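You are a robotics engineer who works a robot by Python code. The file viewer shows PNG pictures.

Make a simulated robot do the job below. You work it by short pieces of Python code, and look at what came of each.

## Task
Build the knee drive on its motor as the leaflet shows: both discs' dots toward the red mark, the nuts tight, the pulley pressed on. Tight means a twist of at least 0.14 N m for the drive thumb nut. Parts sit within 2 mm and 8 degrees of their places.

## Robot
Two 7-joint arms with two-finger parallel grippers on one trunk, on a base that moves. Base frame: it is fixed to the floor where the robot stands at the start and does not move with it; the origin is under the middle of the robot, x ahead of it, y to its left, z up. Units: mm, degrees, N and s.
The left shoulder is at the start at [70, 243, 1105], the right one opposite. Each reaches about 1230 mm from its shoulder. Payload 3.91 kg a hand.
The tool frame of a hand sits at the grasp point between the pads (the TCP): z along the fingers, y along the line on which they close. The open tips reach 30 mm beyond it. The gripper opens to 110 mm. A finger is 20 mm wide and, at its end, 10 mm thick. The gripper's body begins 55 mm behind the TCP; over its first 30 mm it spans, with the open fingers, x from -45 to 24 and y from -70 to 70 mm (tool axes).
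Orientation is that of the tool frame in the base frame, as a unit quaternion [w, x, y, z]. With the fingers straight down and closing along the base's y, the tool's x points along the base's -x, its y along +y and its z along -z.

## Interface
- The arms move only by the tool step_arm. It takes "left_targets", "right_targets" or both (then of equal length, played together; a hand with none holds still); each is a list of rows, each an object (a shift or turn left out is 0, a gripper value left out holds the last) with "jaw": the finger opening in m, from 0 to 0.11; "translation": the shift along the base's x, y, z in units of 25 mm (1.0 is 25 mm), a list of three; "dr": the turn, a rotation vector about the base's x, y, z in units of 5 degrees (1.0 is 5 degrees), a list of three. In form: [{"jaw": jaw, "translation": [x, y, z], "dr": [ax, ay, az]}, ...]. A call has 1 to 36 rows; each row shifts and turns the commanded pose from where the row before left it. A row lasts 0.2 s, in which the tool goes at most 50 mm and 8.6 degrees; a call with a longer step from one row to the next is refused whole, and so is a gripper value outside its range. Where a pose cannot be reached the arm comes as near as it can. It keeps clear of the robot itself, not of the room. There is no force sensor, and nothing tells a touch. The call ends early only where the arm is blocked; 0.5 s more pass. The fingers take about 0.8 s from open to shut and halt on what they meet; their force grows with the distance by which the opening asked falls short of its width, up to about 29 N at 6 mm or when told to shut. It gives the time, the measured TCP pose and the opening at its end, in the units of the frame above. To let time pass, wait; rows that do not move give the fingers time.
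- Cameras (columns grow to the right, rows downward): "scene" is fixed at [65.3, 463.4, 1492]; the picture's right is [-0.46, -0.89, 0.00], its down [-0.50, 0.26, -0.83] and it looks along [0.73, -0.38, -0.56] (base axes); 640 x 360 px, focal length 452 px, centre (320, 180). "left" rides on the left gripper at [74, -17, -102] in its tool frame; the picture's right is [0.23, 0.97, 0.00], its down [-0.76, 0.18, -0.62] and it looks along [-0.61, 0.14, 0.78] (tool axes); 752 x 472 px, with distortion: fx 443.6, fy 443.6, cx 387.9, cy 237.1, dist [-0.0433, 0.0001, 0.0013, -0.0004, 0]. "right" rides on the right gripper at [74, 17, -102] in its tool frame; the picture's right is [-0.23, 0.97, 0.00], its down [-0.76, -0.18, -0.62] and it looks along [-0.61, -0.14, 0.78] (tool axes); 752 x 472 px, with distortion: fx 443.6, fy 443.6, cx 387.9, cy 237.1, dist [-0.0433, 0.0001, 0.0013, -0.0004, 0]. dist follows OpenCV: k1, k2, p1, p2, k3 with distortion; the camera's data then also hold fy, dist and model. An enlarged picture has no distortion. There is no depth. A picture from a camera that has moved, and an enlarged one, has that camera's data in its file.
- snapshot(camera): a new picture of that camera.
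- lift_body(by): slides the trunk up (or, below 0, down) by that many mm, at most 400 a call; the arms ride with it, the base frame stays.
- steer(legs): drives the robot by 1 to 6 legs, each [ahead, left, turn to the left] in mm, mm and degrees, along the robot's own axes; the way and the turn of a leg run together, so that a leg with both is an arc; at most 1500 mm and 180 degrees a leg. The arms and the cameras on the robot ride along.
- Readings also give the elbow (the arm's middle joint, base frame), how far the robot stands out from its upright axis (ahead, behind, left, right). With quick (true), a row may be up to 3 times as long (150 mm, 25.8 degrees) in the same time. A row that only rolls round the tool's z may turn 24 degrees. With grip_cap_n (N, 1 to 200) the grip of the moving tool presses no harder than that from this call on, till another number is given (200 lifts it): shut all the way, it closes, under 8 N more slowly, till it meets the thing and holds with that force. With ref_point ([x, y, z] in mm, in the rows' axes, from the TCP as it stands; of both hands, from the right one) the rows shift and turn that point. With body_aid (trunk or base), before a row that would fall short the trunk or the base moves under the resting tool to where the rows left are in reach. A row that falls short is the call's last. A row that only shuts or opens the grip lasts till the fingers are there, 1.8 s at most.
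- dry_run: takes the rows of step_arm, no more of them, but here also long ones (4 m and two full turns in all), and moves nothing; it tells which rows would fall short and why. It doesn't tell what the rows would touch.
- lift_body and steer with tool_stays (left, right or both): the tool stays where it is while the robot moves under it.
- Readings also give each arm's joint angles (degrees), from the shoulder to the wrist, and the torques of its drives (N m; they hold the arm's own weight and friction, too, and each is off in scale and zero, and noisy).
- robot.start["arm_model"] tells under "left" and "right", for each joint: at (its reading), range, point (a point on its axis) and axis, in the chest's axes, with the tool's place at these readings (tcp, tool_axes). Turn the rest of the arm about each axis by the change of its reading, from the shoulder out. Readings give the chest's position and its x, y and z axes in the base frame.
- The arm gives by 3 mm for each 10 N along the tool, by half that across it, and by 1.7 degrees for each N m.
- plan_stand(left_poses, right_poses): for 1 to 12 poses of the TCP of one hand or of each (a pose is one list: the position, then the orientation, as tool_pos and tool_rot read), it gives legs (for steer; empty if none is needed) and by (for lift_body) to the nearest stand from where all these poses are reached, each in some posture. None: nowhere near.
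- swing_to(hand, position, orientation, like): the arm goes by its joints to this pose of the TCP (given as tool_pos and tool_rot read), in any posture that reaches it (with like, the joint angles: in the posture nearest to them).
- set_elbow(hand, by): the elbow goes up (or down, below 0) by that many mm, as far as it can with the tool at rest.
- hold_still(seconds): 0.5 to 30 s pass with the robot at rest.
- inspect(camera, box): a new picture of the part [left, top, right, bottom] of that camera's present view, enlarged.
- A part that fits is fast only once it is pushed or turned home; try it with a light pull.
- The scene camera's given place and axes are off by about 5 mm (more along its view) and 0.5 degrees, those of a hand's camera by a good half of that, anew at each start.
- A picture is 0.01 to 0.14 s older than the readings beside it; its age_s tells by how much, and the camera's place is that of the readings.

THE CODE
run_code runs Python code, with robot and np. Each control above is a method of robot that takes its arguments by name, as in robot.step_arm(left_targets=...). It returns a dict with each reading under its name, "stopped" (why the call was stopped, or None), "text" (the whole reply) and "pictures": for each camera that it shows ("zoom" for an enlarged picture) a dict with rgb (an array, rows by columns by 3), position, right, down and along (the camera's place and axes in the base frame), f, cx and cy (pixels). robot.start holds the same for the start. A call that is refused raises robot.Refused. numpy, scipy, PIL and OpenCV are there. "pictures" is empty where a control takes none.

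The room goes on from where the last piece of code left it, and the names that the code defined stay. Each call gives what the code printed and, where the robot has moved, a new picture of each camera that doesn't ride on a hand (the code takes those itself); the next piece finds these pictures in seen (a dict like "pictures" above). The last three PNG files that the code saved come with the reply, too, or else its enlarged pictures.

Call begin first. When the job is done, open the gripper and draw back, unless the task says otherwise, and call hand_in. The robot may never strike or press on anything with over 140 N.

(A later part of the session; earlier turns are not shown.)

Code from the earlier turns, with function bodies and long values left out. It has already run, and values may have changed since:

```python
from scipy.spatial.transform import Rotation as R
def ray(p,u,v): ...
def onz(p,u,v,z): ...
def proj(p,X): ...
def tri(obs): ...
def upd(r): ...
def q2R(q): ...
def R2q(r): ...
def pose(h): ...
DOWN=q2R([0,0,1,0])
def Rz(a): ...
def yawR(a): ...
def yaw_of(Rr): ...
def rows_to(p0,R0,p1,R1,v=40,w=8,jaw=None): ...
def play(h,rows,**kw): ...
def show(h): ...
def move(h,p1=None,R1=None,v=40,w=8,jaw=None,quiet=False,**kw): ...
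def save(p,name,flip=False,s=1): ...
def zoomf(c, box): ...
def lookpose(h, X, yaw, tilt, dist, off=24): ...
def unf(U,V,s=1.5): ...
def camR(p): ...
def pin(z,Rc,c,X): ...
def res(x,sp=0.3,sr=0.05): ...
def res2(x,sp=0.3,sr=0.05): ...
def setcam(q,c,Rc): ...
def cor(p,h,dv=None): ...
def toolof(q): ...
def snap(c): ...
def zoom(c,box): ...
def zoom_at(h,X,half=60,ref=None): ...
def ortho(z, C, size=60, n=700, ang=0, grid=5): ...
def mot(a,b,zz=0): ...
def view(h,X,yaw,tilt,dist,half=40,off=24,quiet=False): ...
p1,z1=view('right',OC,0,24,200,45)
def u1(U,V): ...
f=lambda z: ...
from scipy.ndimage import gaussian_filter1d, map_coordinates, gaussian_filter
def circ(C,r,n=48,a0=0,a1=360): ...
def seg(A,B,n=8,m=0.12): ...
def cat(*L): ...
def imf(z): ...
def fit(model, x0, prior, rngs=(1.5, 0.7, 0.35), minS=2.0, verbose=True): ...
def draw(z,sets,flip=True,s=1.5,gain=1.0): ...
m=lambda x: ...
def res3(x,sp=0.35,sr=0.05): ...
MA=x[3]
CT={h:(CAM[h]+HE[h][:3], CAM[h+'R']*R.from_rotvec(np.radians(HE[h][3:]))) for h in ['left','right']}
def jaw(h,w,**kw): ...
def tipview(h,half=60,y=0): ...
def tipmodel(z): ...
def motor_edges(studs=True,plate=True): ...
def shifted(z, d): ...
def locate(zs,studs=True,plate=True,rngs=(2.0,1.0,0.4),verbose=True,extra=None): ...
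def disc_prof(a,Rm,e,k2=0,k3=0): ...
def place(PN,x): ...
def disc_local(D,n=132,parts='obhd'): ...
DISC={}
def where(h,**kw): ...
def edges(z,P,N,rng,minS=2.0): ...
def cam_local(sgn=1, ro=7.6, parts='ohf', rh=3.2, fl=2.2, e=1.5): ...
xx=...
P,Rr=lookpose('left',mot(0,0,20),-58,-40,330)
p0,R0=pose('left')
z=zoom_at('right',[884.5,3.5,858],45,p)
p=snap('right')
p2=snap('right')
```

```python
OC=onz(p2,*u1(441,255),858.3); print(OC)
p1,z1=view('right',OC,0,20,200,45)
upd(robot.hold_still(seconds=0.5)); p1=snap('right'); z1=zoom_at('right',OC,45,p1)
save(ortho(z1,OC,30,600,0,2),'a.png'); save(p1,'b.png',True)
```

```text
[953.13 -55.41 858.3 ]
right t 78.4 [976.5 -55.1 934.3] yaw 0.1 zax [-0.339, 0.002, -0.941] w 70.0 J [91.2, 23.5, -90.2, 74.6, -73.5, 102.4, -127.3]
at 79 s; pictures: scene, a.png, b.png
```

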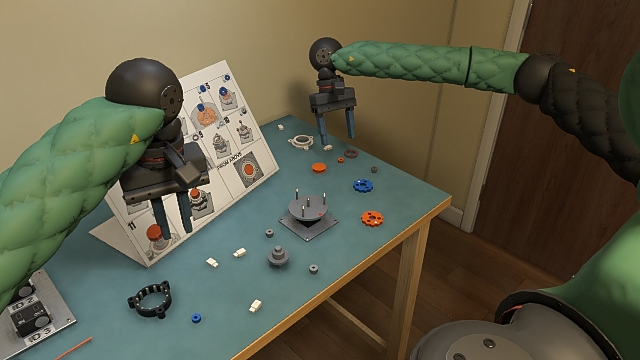

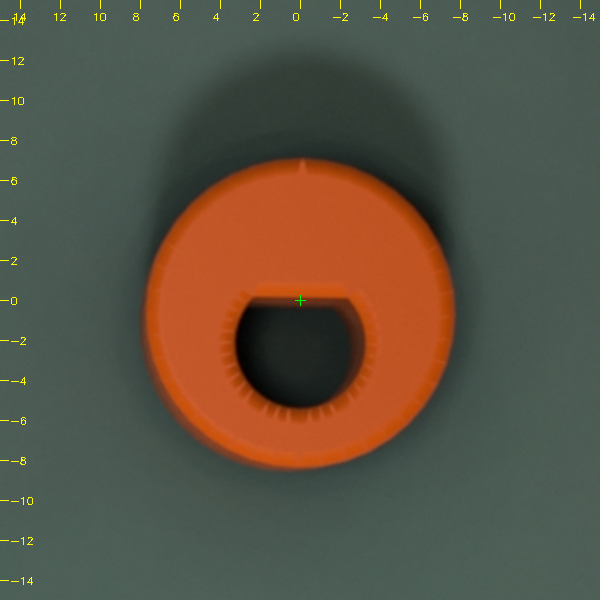

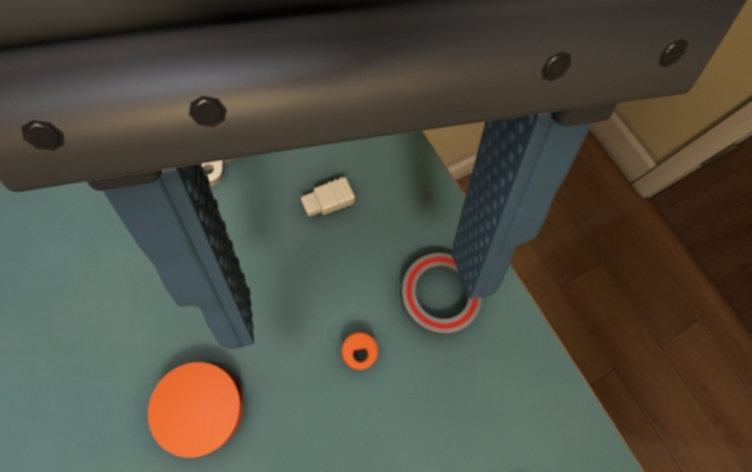

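```python
def settle(t=0.5): return upd(robot.hold_still(seconds=t))
def rel(h,d=(0,0,0),dr=(0,0,0),v=10,w=6,st=True,**kw):
    d=np.asarray(d,float);dr=np.asarray(dr,float)
    n=max(1,int(np.ceil(np.linalg.norm(d)/v)),int(np.ceil(np.linalg.norm(dr)/w)))
    r=play(h,[{'translation':(d/n/25).tolist(),'dr':(dr/n/5).tolist()} for i in range(n)],**kw)
    if st: settle()
    return r
def best(h,p=None):
    # mean of the two independent readings (tool reading and the picture's camera place)
    p=p or snap(h); Pc,Rc=toolof(p); P,Rr=pose(h)
    return 0.65*Pc+0.35*P,Rc
def go(h,P,Rr,v=40,w=8,jaw=None,fix=True):
    move(h,P,Rr,v,w,jaw,quiet=True); settle()
    if fix:
        P1,R1=best(h); d=np.asarray(P)-P1; dr=np.degrees((Rr*R1.inv()).as_rotvec())
        if np.linalg.norm(d)>1.0 or np.linalg.norm(dr)>.3: rel(h,d,dr)
    show(h)
CO=cam_local(1,7.65,rh=3.24,fl=2.26)
xx,_=fit(lambda x:[(z1,*place(CO,np.array([x[0],x[1],858.0,x[2]])))],[951,-55.4,0],[1,1,3],(1,.5,.3))
OCP=np.array([xx[0],xx[1],858,xx[2]])
G=OCP[:3]+Rz(xx[2]).apply([1.5,0,0]); G[2]=900
go('right',G+[0,0,15],yawR(-20),jaw=27)
go('right',G,yawR(-20))
p=snap('right'); z=zoom_at('right',OCP[:3],45,p)
xx,_=fit(lambda x:[(z,*place(cam_local(1,7.65,'hf',rh=3.24,fl=2.26),x))],OCP,[1,1,.3,3],(1.5,.7,.3))
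save(draw(z,[place(CO,xx)[0]]),'a.png'); P,Rr=toolof(z); print('cam centre in tool',Rr.inv().apply(xx[:3]+Rz(xx[3]).apply([1.5,0,0])-P),P)
```

```text
fit [950.99 -55.45  -0.57] inl 95/98/98 med 0.065
right t 81.1 [951.4 -55.1 915.9] yaw -20.0 zax [-0.004, 0.001, -1.0] w 27.2 J [93.3, 29.4, -93.7, 90.4, -87.3, 87.5, -99.2]
right t 83.4 [951.4 -53.4 901.1] yaw -19.9 zax [0.001, 0.008, -1.0] w 27.2 J [92.3, 29.4, -94.0, 90.3, -88.1, 86.4, -99.2]
fit [951.42 -56.77 858.04  -1.3 ] inl 36/38/38 med 0.039
cam centre in tool [-1.09 -1.73 42.71] [952.54 -55.03 900.76]
at 83 s; pictures: scene, a.png
```

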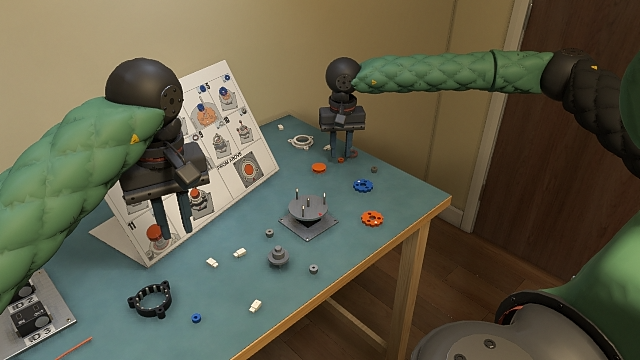

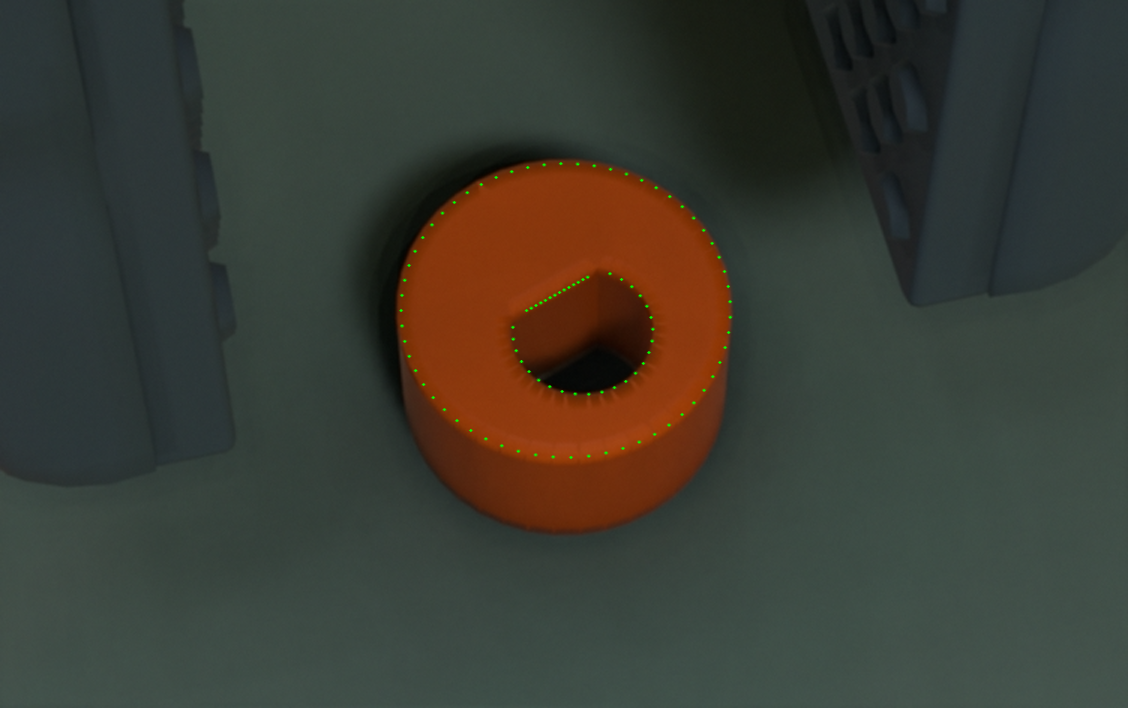

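```python
def near_arc(z,C,r,half=60,n=24):
    a=np.degrees(np.arctan2(*(z['position']-C)[1::-1])); return circ(C,r,n,a-half,a+half)
def mdl(x):
    Cc=x[:3]+Rz(x[3]).apply([1.5,0,0])
    return [(z,*cat(place(cam_local(1,x[4],rh=x[6],fl=x[6]-1),x[:4]),near_arc(z,Cc-[0,0,x[5]],x[4])))]
x2,_=fit(mdl,list(xx)+[7.7,8,3.25],[1,1,.01,3,1,2,1],(1,.5,.3))
P,Rr=toolof(z); Cc=x2[:3]+Rz(x2[3]).apply([1.5,0,0])
d=Cc-P; d[2]=(858+24.0)-P[2]; print(d)
rel('right',d,v=6)
p=snap('right'); z=zoom_at('right',OCP[:3],45,p)
x3,_=fit(lambda x:[(z,*place(cam_local(1,x2[4],rh=x2[6],fl=x2[6]-1),x))],x2[:4],[1,1,1,3],(1.5,.7,.3))
P,Rr=toolof(z); print('cam centre in tool',Rr.inv().apply(x3[:3]+Rz(x3[3]).apply([1.5,0,0])-P),P); show('right')
save(draw(z,[place(CO,x3)[0]]),'a.png'); save(zoom_at('scene',OCP[:3],30),'b.png',s=1.5)
```

```text
fit [951.44 -56.74 858.04  -0.09   7.85   7.53   3.25] inl 120/122/122 med 0.035
[  0.4   -1.71 -18.76]
fit [951.76 -56.08 858.43   1.77] inl 88/98/98 med 0.052
cam centre in tool [-0.29 -0.26 23.14] [953.11 -55.85 881.57]
right t 85.1 [951.4 -55.7 881.6] yaw -19.9 zax [-0.001, 0.008, -1.0] w 27.2 J [91.2, 29.4, -94.4, 90.3, -89.1, 85.4, -99.3]
at 85 s; pictures: scene, a.png, b.png
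```

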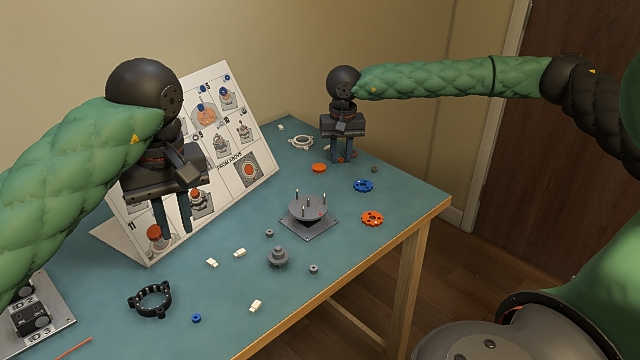

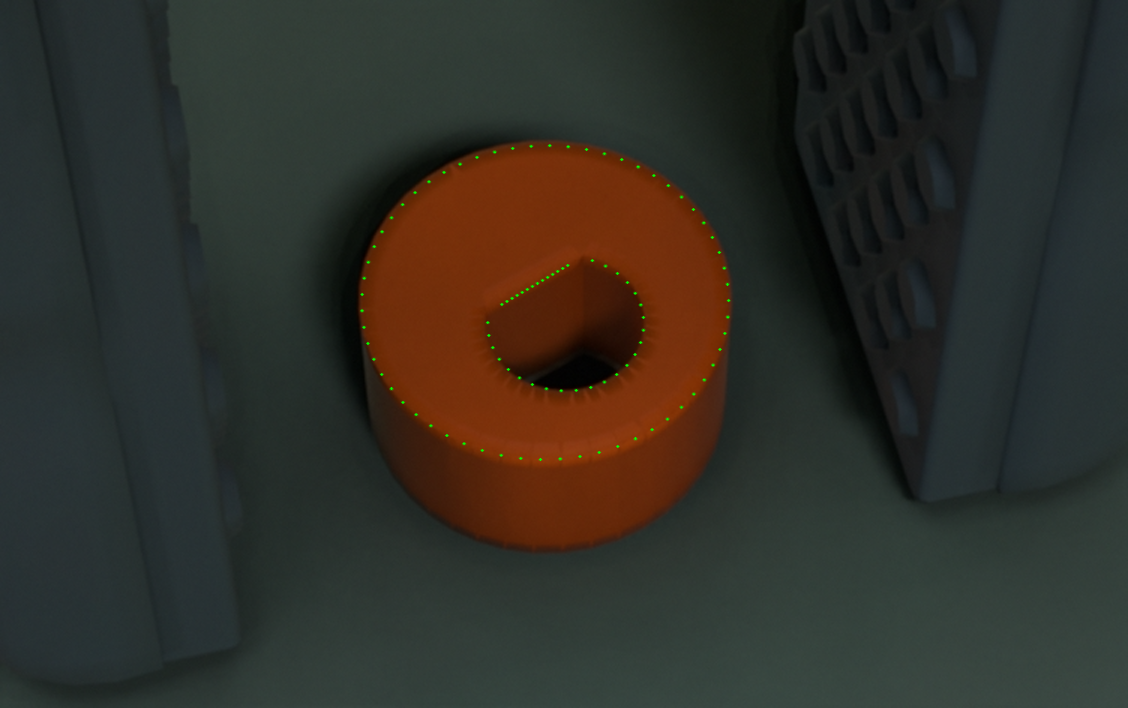

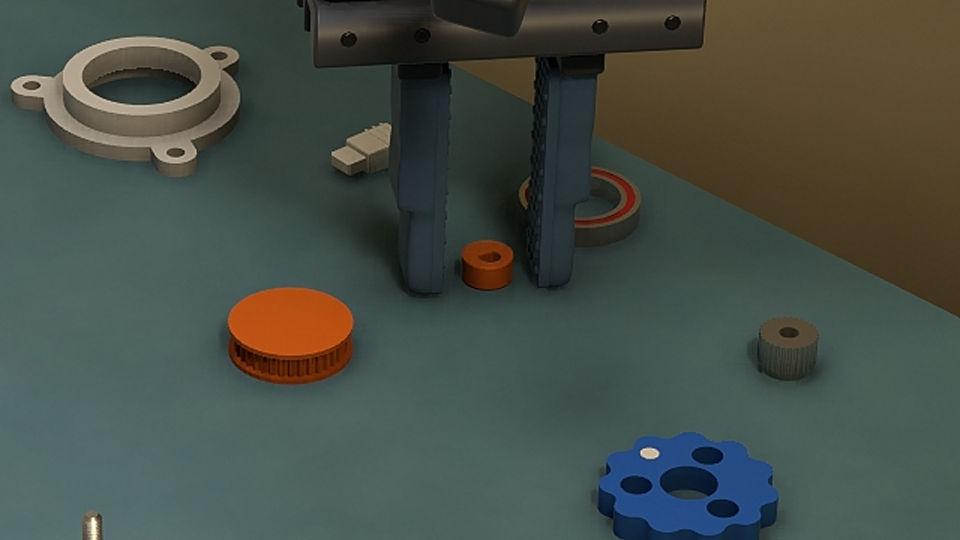

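```python
jaw('right',0,grip_cap_n=18); settle()
p=snap('right'); z=zoom_at('right',OCP[:3],40,p); save(z,'a.png',True)
rel('right',(0,0,20),v=10); move('right',[900,0,980],yawR(-50)); settle()
p=snap('right');P,Rr=toolof(p); z=zoom_at('right',P+Rr.apply([0,0,24]),40,p); save(z,'b.png',True); ZH=z
P,Rr=lookpose('left',mot(0,0,20),-48,-40,330); print(P)
p0,R0=pose('left'); print(robot.dry_run(left_targets=rows_to(p0,R0,P,Rr))['text'])
```

```text
right width 14.4
right t 89.2 [898.3  -1.2 980. ] yaw -50.3 zax [0.006, -0.005, -1.0] w 14.4 J [97.3, 27.2, -92.1, 95.9, -84.2, 90.5, -61.1]
[ 641.62  250.28 1030.23]
every row is in reach
at 90 s; pictures: scene, a.png, b.png
```

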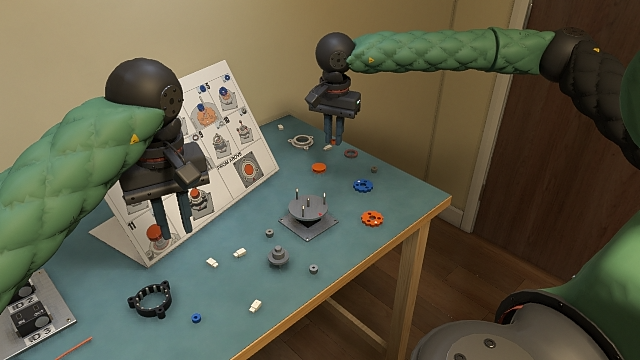

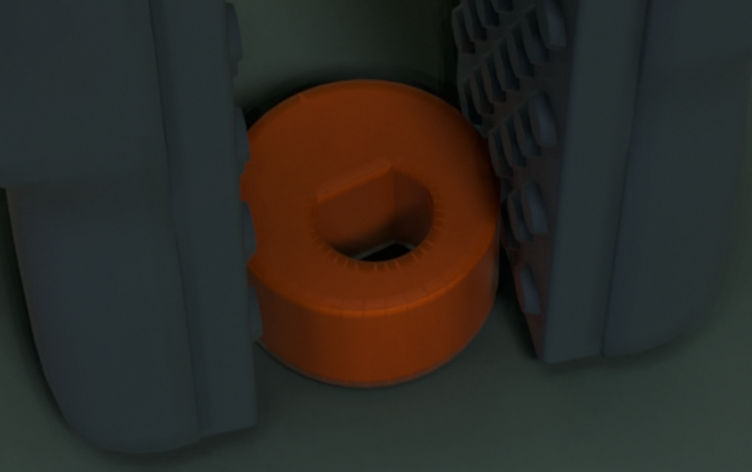

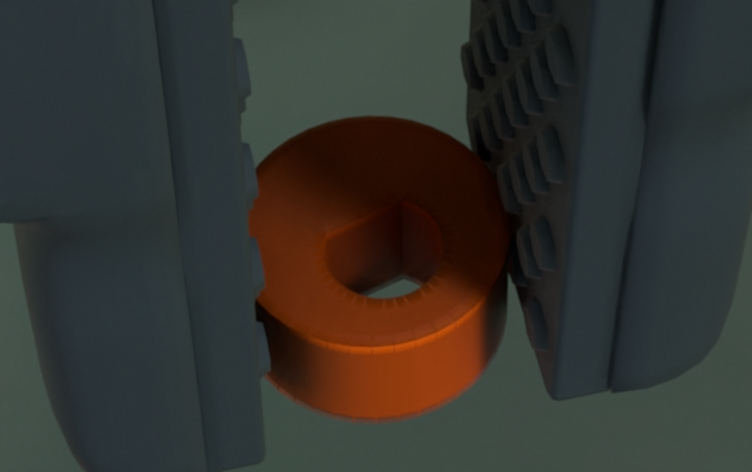

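```python
def canon(z):
    q=dict(z); h=z['hand']; setcam(q,DOWN.apply(CT[h][0]),DOWN*CT[h][1]); return q
def held_to_world(xh,z):
    # xh: pose in the canonical frame (tool at origin, DOWN); z: a located picture of the same hand
    P,Rr=toolof(z); Q=Rr*DOWN.inv(); Rp=Rz(xh[3])
    if len(xh)>=6: Rp=R.from_rotvec(np.radians([xh[4],xh[5],0]))*Rp
    Rw=Q*Rp; ax=Rw.apply([1,0,0]); up=Rw.apply([0,0,1])
    return np.array([*(P+Q.apply(xh[:3])),np.degrees(np.arctan2(ax[1],ax[0])),np.degrees(-up[1]),np.degrees(up[0])])
def inm(X): return Rz(-MA).apply(np.asarray(X)[:3]-mot(0,0))
zc=canon(ZH)
def camfit(z,x0,sgn=1,prior=(1,1,.3,3),rngs=(1,.5,.3),verbose=True):
    def mdl(x):
        Cc=x[:3]+Rz(x[3]).apply([1.5*sgn,0,0])
        a=np.degrees(np.arctan2(*(z['position']-Cc)[1::-1]))
        return [(z,*cat(place(cam_local(sgn,parts='hf',rh=3.24,fl=2.25),x[:4]),circ(Cc-[0,0,.15],7.75,24,a+120,a+240),circ(Cc-[0,0,.15],7.75,16,a-50,a+50),near_arc(z,Cc-[0,0,7.85],7.75,45,16)))]
    x,_=fit(mdl,x0,prior,rngs,verbose=verbose); return x,mdl(x)[0][1]
XH,pts=camfit(zc,[-1.2,-.5,-23.3,20]); save(draw(zc,[pts],gain=1.5),'a.png')
go('left',P,Rr,fix=False)
yw=(MA-90)-XH[3]; print('yaw',yw)
T=mot(0,0,22+6+8)-Rz(yw).apply(XH[:3])
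go('right',T+[0,0,12],yawR(yw),fix=False); go('right',T,yawR(yw))
def obs(h='left',X=None,half=75,**kw):
    p=snap(h); z=zoom_at(h,mot(0,0,8) if X is None else X,half,p); q,d=locate(z,**kw); return q
def own(h,half=150,**kw):
    p=snap(h); z=zoom_at(h,mot(0,0,0),half,p); q,d=locate(z,**kw); return q
q=own('right'); W=held_to_world(XH,q); print('part',inm(W),W[3]-MA,W[4:])
o=obs(); 
def campts(W,sgn=1):
    Cc=W[:3]+Rz(W[3]).apply([1.5*sgn,0,0]); return np.vstack([place(cam_local(sgn,7.75),W)[0],circ(Cc-[0,0,8],7.75,40)[0]])
save(draw(q,[motor_edges()[0],campts(W)]),'b.png'); save(draw(o,[motor_edges()[0],campts(W)]),'c.png')
```

```text
fit [ -0.85  -0.31 -23.95  17.25] inl 66/89/94 med 0.055
left t 92.2 [ 642.   251.  1029.1] yaw -48.2 zax [0.432, -0.483, -0.762] w 20.3 J [76.3, 79.8, -63.9, 144.5, -94.0, 60.6, -160.9]
yaw -90.4765045329321
right t 94.5 [771.4 134.1 968.5] yaw -90.8 zax [-0.003, 0.006, -1.0] w 14.4 J [98.1, 17.3, -92.7, 104.9, -82.8, 87.3, -2.0]
right t 96.5 [767.2 130.2 954.6] yaw -90.2 zax [0.001, 0.001, -1.0] w 14.4 J [97.5, 17.6, -93.4, 105.7, -84.0, 86.8, -1.9]
fit [-0.45 -0.3   0.06  0.07 -0.1   0.05] inl 120/154/192 med 0.045
part [ 0.18 -0.65 36.55] -89.81666558229534 [ 0.05 -0.11]
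fit [-0.02  0.79  0.33  0.06  0.04  0.18] inl 137/159/192 med 0.024
at 97 s; pictures: scene, a.png, b.png, c.png
```

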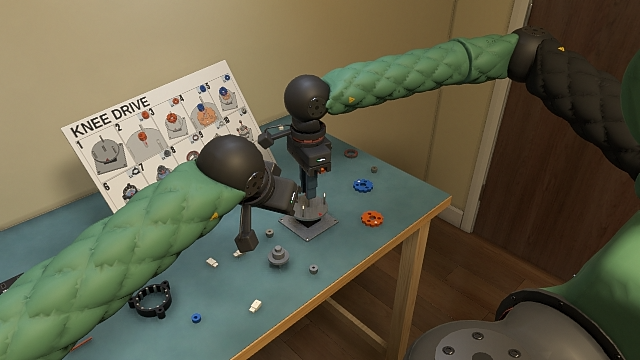

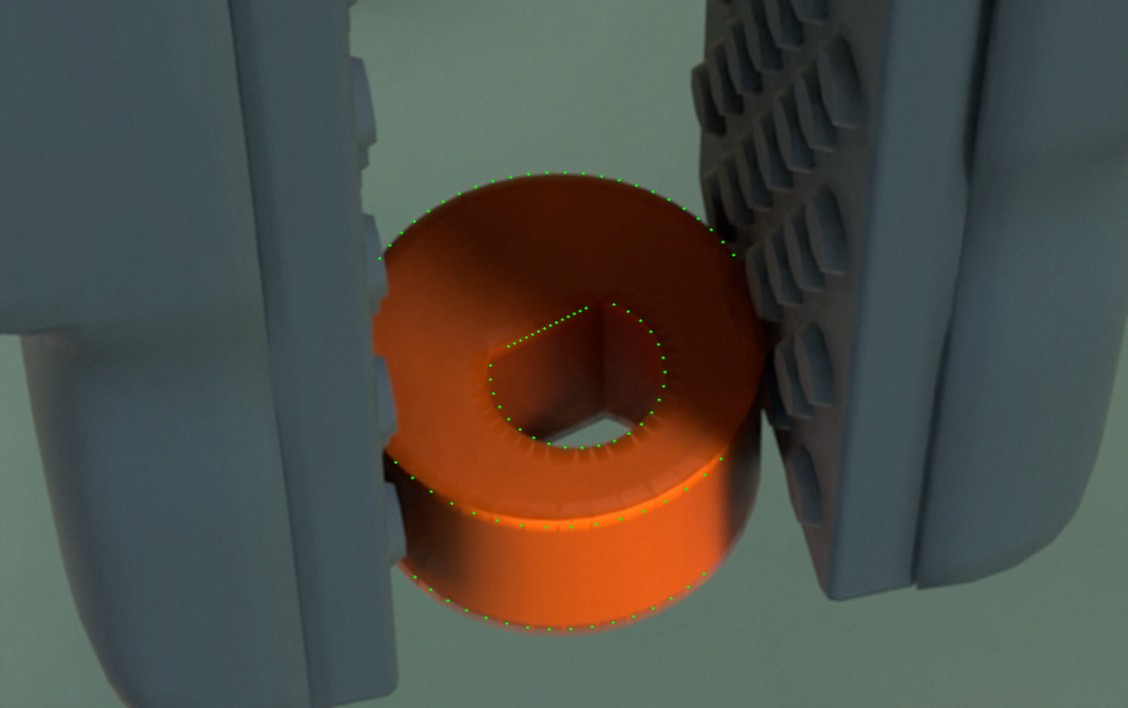

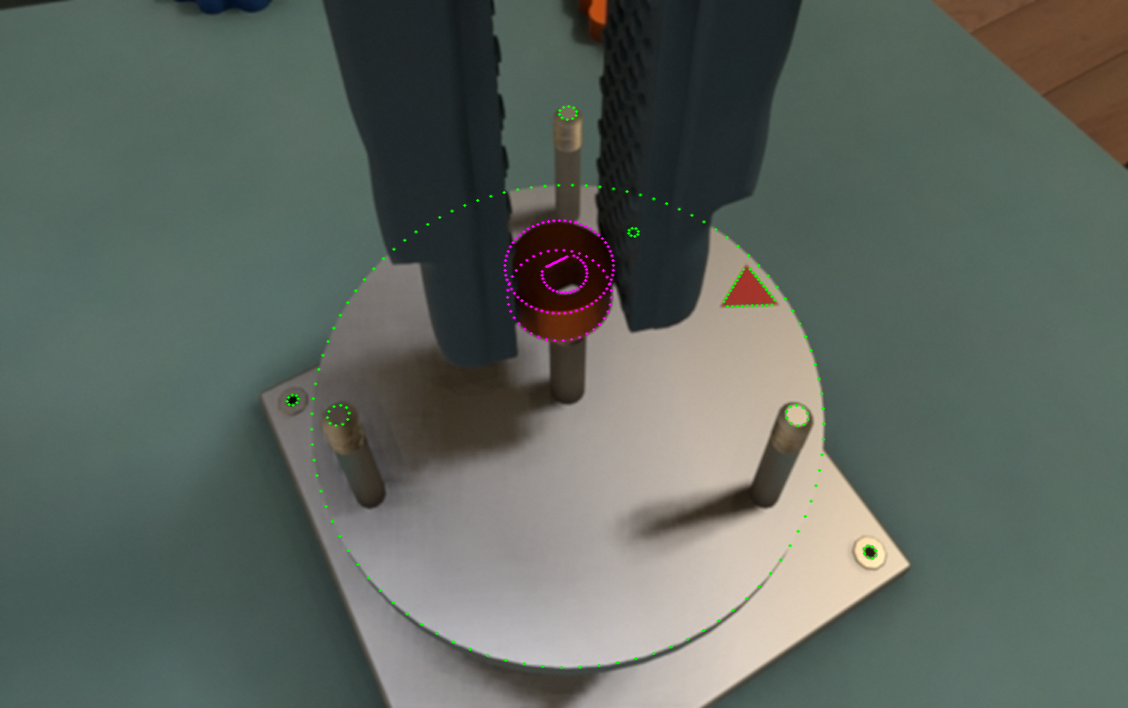

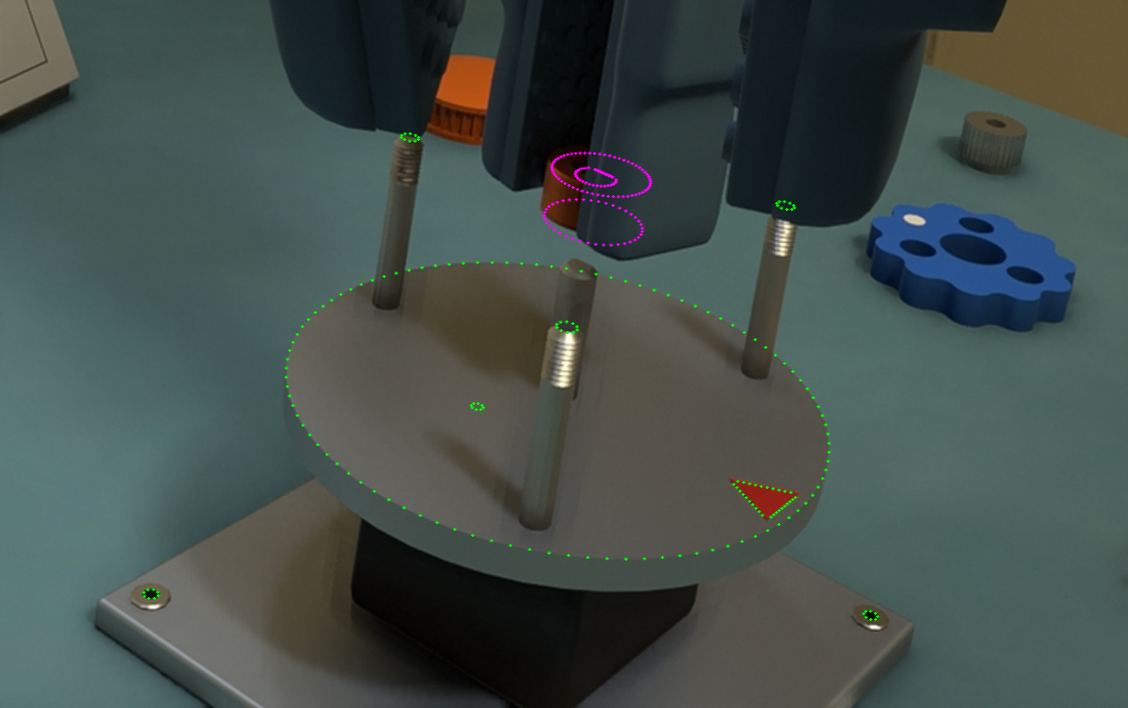

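```python
jaw('left',90)
XH,pts=camfit(zc,[-1.2,-.3,-23.3,19],prior=(1,1,.02,1))
def partpose(h,XH,**kw):
    q=own(h,verbose=False,**kw); W=held_to_world(XH,q); return W,q
def servo(h,XH,tgt,yaw,zs,gain=0.8,tilt=False,**kw):
    # tgt: (a,b) in the motor frame, yaw in the motor frame; zs: heights of the part's reference point over the flange
    for zz in zs:
        W,q=partpose(h,XH,**kw); m=inm(W); ey=(yaw-(W[3]-MA)+180)%360-180
        print('at',m,'yaw err %.2f'%ey,'tilt',W[4:])
        d=Rz(MA).apply([gain*(tgt[0]-m[0]),gain*(tgt[1]-m[1]),zz-m[2]])
        dr=np.array([-W[4]*tilt*.8,-W[5]*tilt*.8,ey*gain if abs(ey)>.15 else 0])
        P,Rr=toolof(q); d=d-np.cross(np.radians(dr),W[:3]-P)
        rel(h,d,dr,v=3)
    W,q=partpose(h,XH,**kw); print('at',inm(W),'yaw err %.2f'%((yaw-(W[3]-MA)+180)%360-180),'tilt',W[4:]); return W,q
W,q=servo('right',XH,(0,0),-90,[34,32,31])
o=obs(half=50)
save(draw(o,[motor_edges()[0],campts(W)],gain=1.5),'c.png')
```

```text
left width 90.5
fit [ -1.29  -0.24 -23.3   18.89] inl 64/89/94 med 0.057
at [ 0.36 -0.25 37.22] yaw err -1.81 tilt [ 0.04 -0.1 ]
at [-0.43  0.6  33.28] yaw err -0.05 tilt [-0.11  0.  ]
at [-0.54 -0.23 31.77] yaw err -0.04 tilt [-0.07 -0.02]
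at [ 0.05 -0.31 31.23] yaw err -0.08 tilt [-0.11  0.01]
fit [-0.16  1.08  0.24  0.01  0.13  0.2 ] inl 130/148/192 med 0.020
at 101 s; pictures: scene, c.png
```

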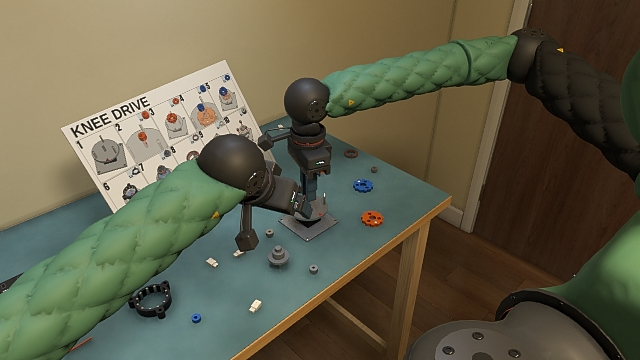

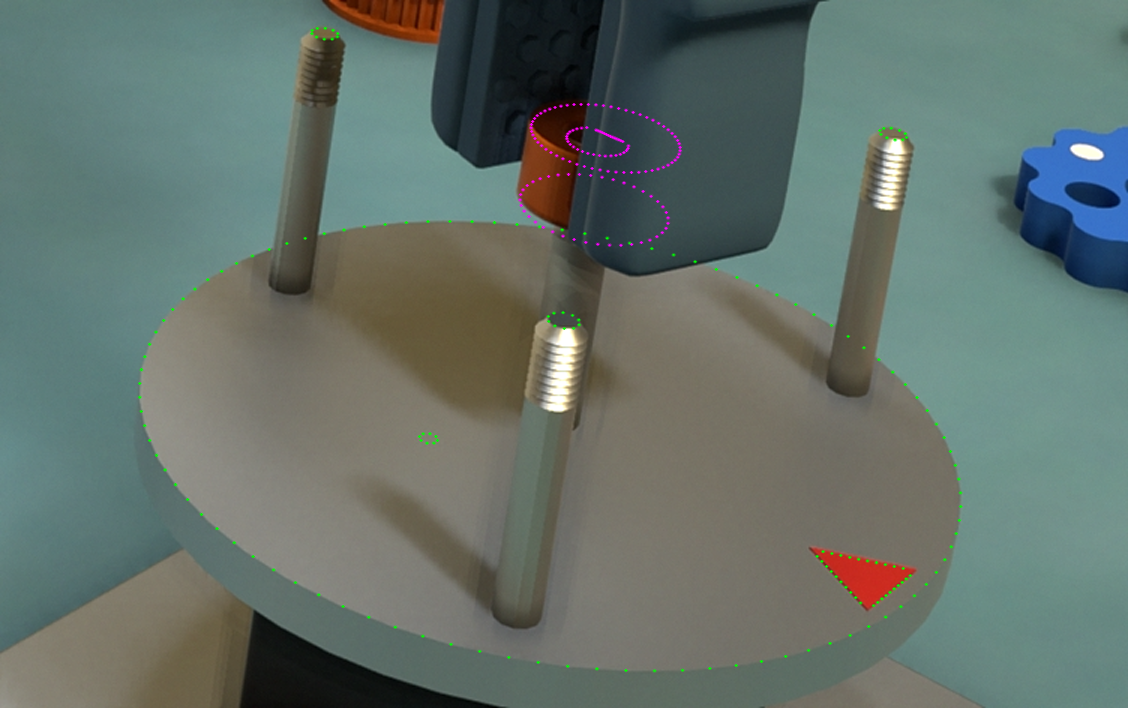

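```python
rel('right',Rz(MA).apply([0,0.1,-5]),v=1.5)
W,q=partpose('right',XH); print(inm(W),W[3]-MA,W[4:])
def heldzoom(h,half=40,zt=24):
    p=snap(h);P,Rr=toolof(p); return canon(zoom_at(h,P+Rr.apply([0,0,zt]),half,p))
zc=heldzoom('right'); save(draw(zc,[campts(XH)],gain=2),'a.png')
o=obs(half=50); save(draw(o,[campts(W)],gain=1.5),'c.png')
```

```text
[-0.14 -0.45 25.57] -89.9367350110146 [-0.2  -0.06]
fit [-0.19  1.06  0.28  0.01  0.13  0.2 ] inl 126/142/192 med 0.023
at 103 s; pictures: scene, a.png, c.png
```

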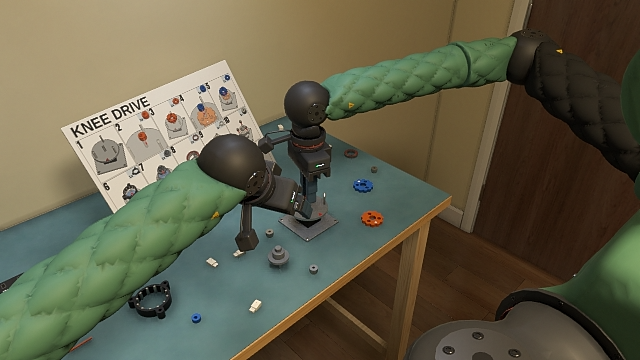

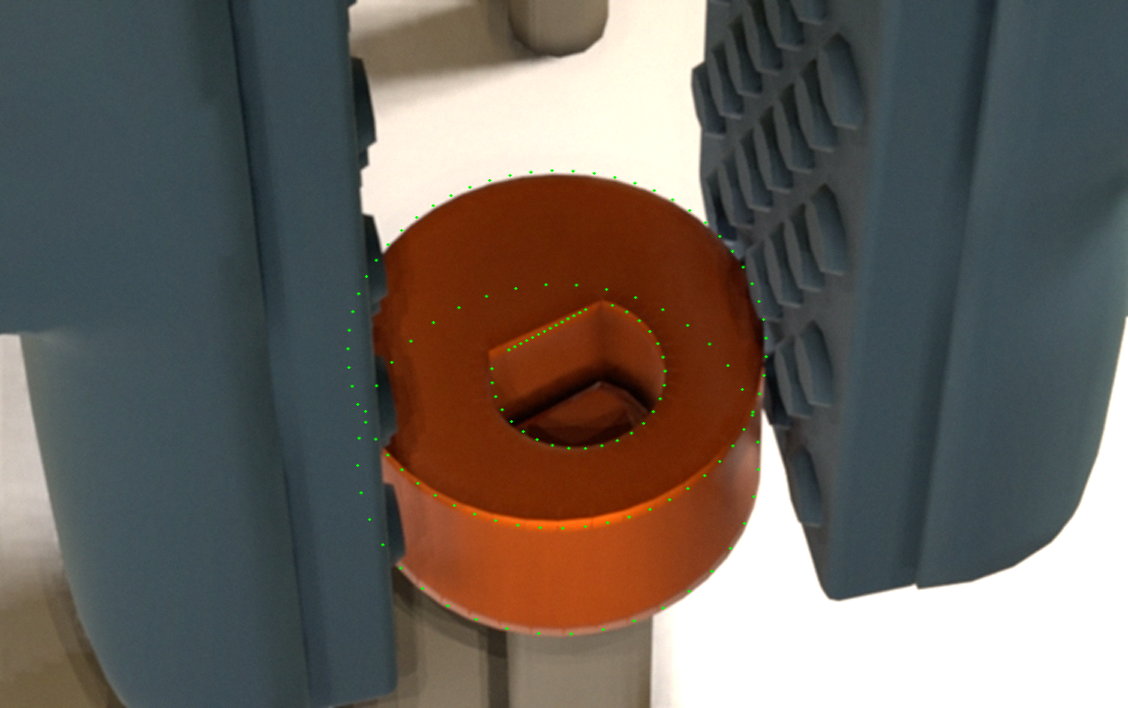

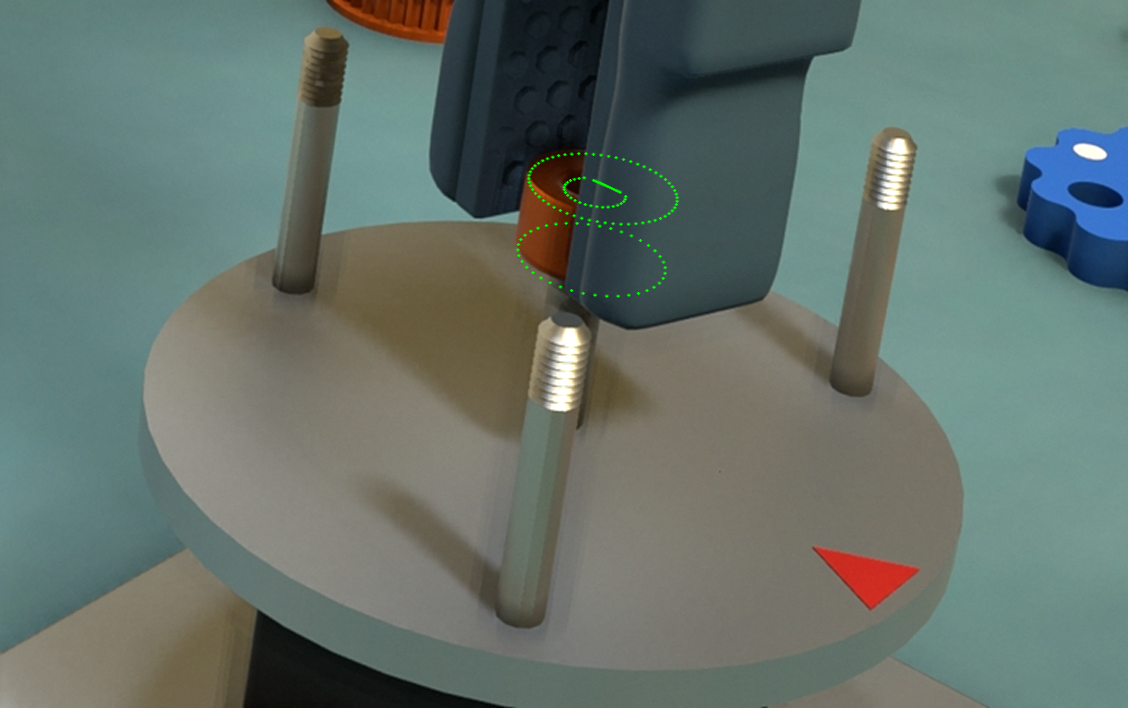

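```python
for dz in [-8,-7,-2.5,-1.5]:
    rel('right',(0,0,dz),v=2.5)
    W,q=partpose('right',XH); print(inm(W),W[3]-MA,W[4:])
zc=heldzoom('right'); save(draw(zc,[campts(XH)],gain=2),'a.png')
o=obs(half=50); save(draw(o,[campts(W)],gain=1.5),'c.png')
```

```text
[-0.48 -0.42 18.2 ] -89.90730586711983 [-0.27 -0.04]
[-0.32 -0.45 11.13] -89.8996742887152 [-0.24 -0.05]
[-0.06 -0.55  8.73] -89.89377145108415 [-0.16  0.04]
[-0.03 -0.54  7.57] -89.88465397038955 [-0.11  0.11]
fit [-0.08  1.21  0.28  0.01  0.12  0.23] inl 119/136/192 med 0.026
at 108 s; pictures: scene, a.png, c.png
```

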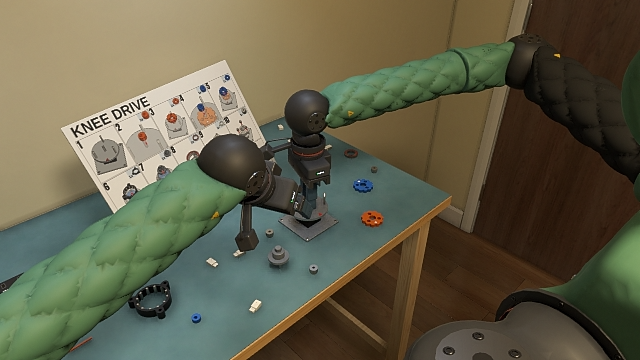

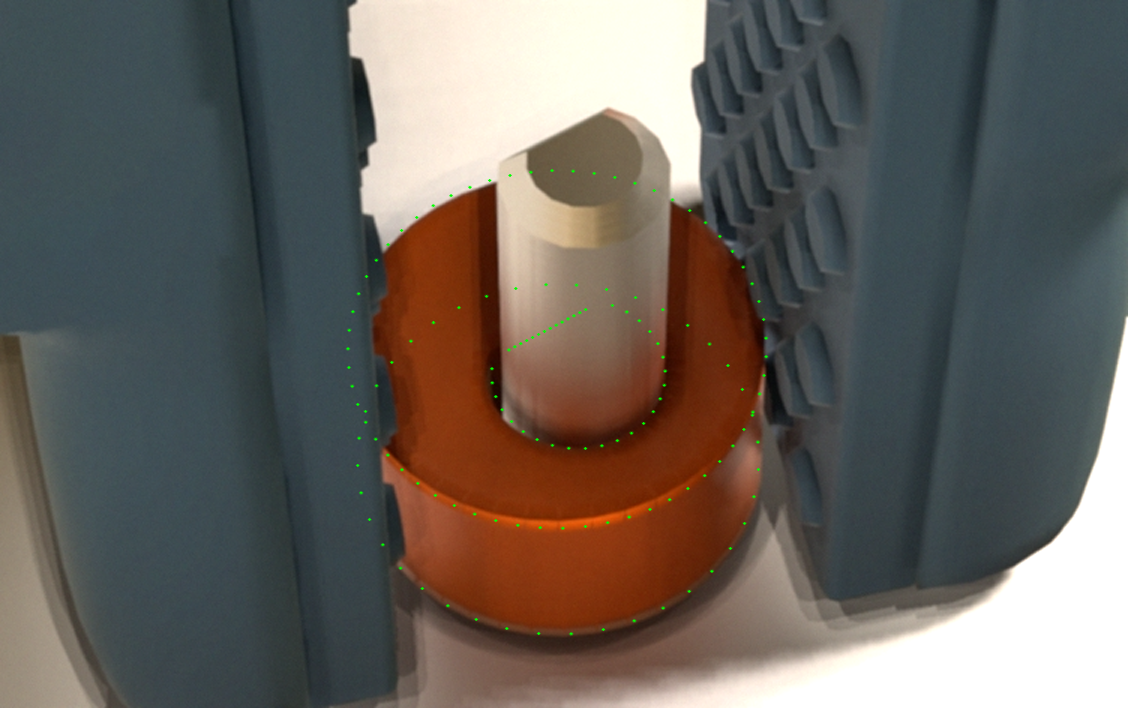

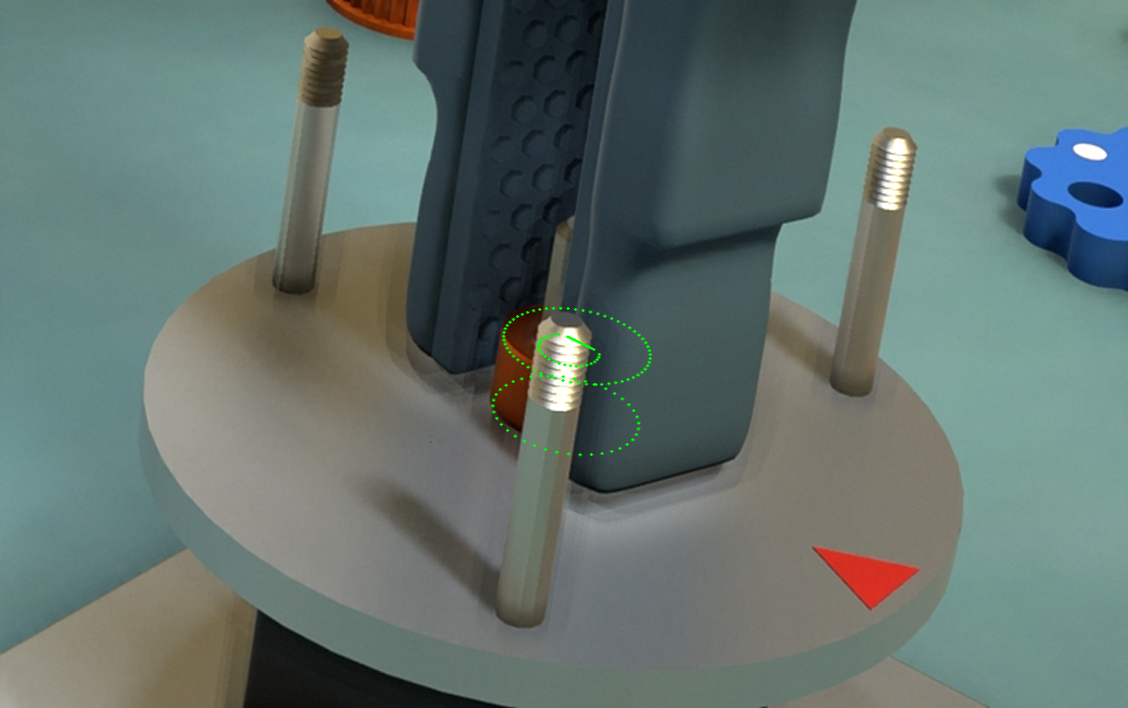

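```python
rel('right',(0,0,-1.5),v=2.5)
W,q=partpose('right',XH); print(inm(W),W[3]-MA,W[4:])
rel('right',(0,0,1.0),v=2.5)
jaw('right',25); rel('right',(0,0,45),v=10)
q=own('right'); 
p=snap('right'); zs,d=locate([zoom_at('right',mot(0,0,0),150,p),zoom_at('right',mot(0,0,8),40,p)])
o=obs(half=50)
def mdl(x):
    out=[]
    for z in [zs[1],o]:
        a=np.degrees(np.arctan2(*(z['position']-x[:3])[1::-1]))
        out.append((z,*cat(circ(x[:3]-[0,0,.15],x[3],40),near_arc(z,x[:3]-[0,0,x[4]],x[3],50,16))))
    return out
xc,_=fit(mdl,list(mot(0,-1.5,8))+[7.75,7.8],[1,1,1,.3,.5],(1,.5,.3)); print(inm(xc))
save(draw(zs[1],[mdl(xc)[0][1]],gain=1.3),'a.png'); save(draw(o,[mdl(xc)[1][1]],gain=1.3),'c.png')
```

```text
[-0.03 -0.55  7.48] -89.87772234051137 [-0.16  0.09]
right width 24.2
fit [ 0.22  0.82 -0.84  0.07 -0.03  0.02] inl 127/155/192 med 0.034
fit [ 0.22  0.81 -0.84  0.06 -0.03  0.02] inl 127/156/384 med 0.037
fit [-0.2   1.14  0.11  0.03  0.14  0.2 ] inl 134/151/192 med 0.021
fit [767.15 130.1  902.36   7.76   7.78] inl 81/101/112 med 0.034
[ 0.09 -1.81  7.79]
at 112 s; pictures: scene, a.png, c.png
```

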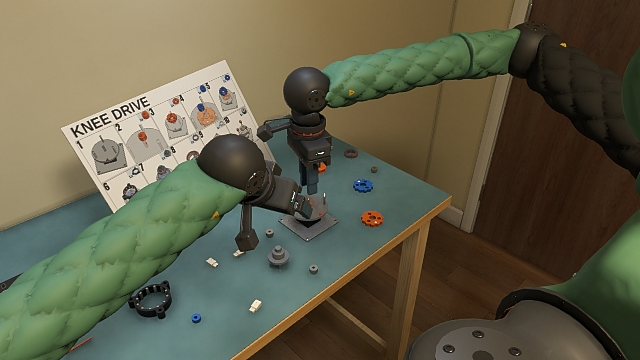

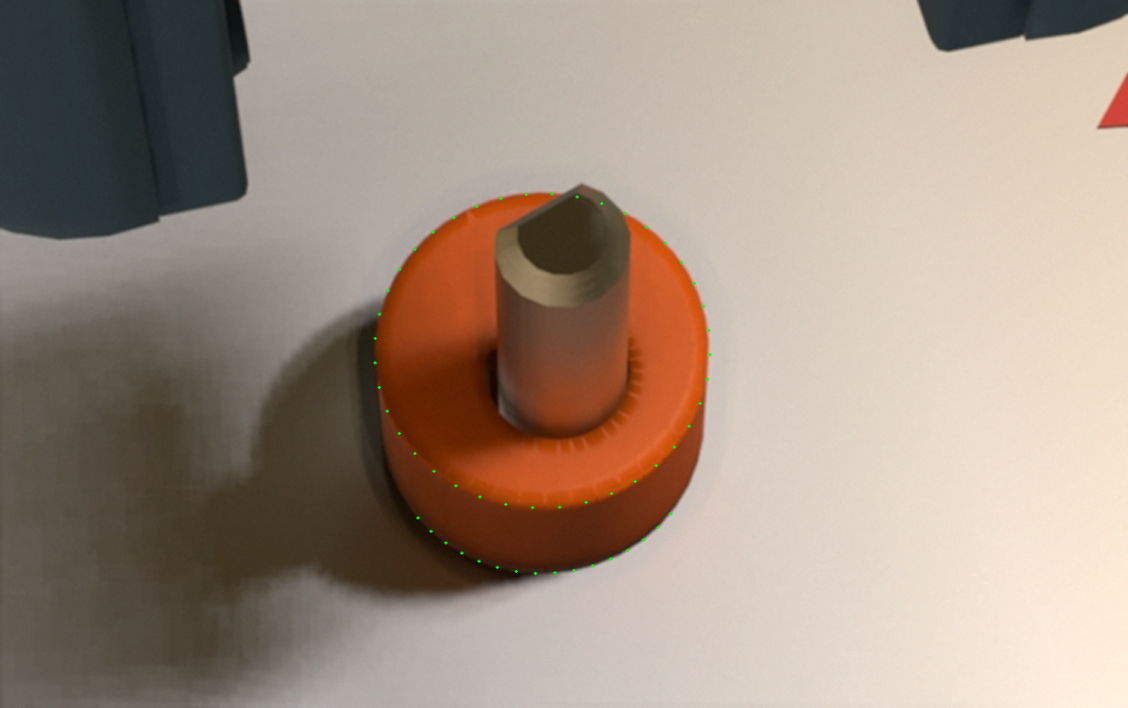

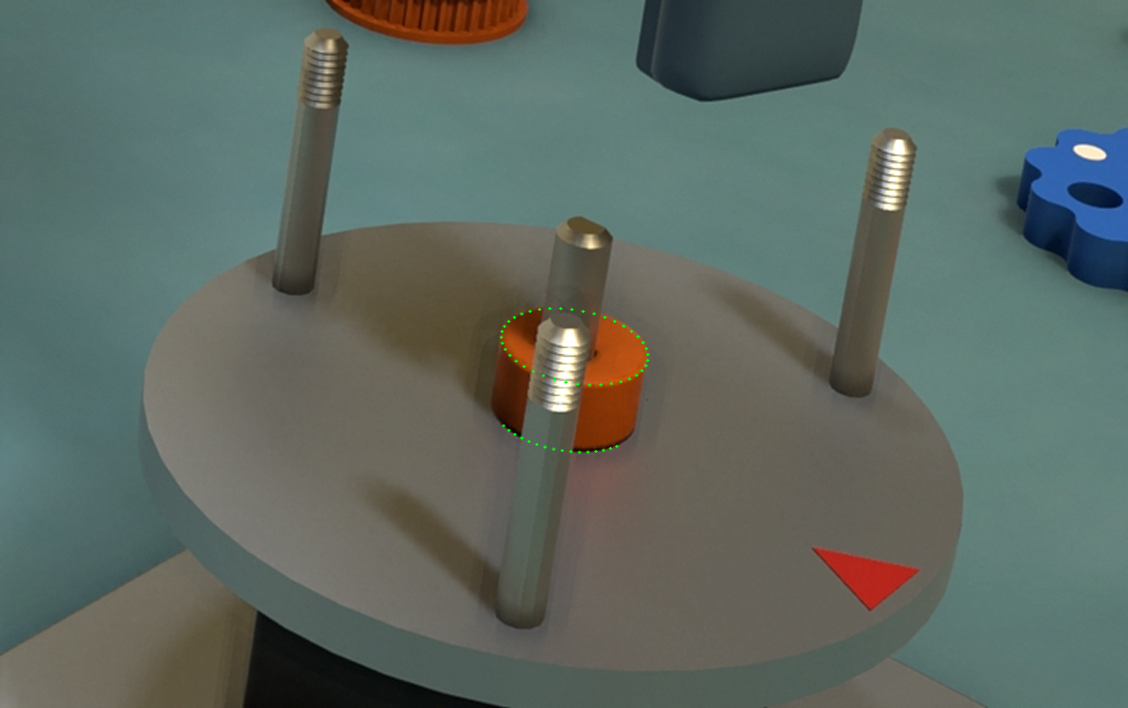

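```python
OCAM=inm(xc)
for nm in DISC:
    D=DISC[nm]; k=14.5/D['Rh']
    for kk in D:
        if kk!='ph': D[kk]*=k
    print(nm,{a:round(b,3) for a,b in D.items()})
DL={nm:disc_local(DISC[nm]) for nm in DISC}
def discfit(z,nm,x0,prior=(1.5,1.5,1.5,3),rngs=(2,1,.5,.3),parts='obhd',verbose=True):
    L=disc_local(DISC[nm],parts=parts)
    x,_=fit(lambda x:[(z,*place(L,x))],x0,prior,rngs,verbose=verbose); return x
move('right',[750,60,990],yawR(-40),jaw=64)
go('right',[708,3,925],yawR(-6.4),fix=False)
p=snap('right'); z=zoom_at('right',[708,3,858],85,p)
xd=discfit(z,'orange',[708,3,858,-6.4]); P,Rr=toolof(z); print(P,Rr.inv().apply(xd[:3]-P))
save(draw(z,[place(DL['orange'],xd)[0]]),'a.png')
```

```text
blue {'Rm': 23.291, 'e': 1.529, 'k2': -0.176, 'k3': -0.05, 'rb': 7.954, 'rh': 4.346, 'Rh': 14.5, 'rd': 2.635, 'Rd': 17.008, 'ph': 8.183}
orange {'Rm': 23.297, 'e': 1.53, 'k2': -0.185, 'k3': -0.047, 'rb': 7.931, 'rh': 4.331, 'Rh': 14.5, 'rd': 2.617, 'Rd': 17.008, 'ph': -8.173}
right t 113.9 [749.6  59.4 988.8] yaw -40.0 zax [-0.003, 0.003, -1.0] w 63.5 J [97.4, 25.4, -89.8, 112.3, -82.7, 90.2, -53.1]
right t 115.8 [708.4   4.9 924.9] yaw -6.1 zax [-0.0, -0.004, -1.0] w 63.5 J [93.3, 31.9, -92.3, 121.1, -88.4, 88.1, -84.7]
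fit [707.45   1.15 858.95  -6.51] inl 244/244/244 med 0.014
[710.05   2.35 925.53] [ 2.58 -1.24 66.58]
at 116 s; pictures: scene, a.png
```

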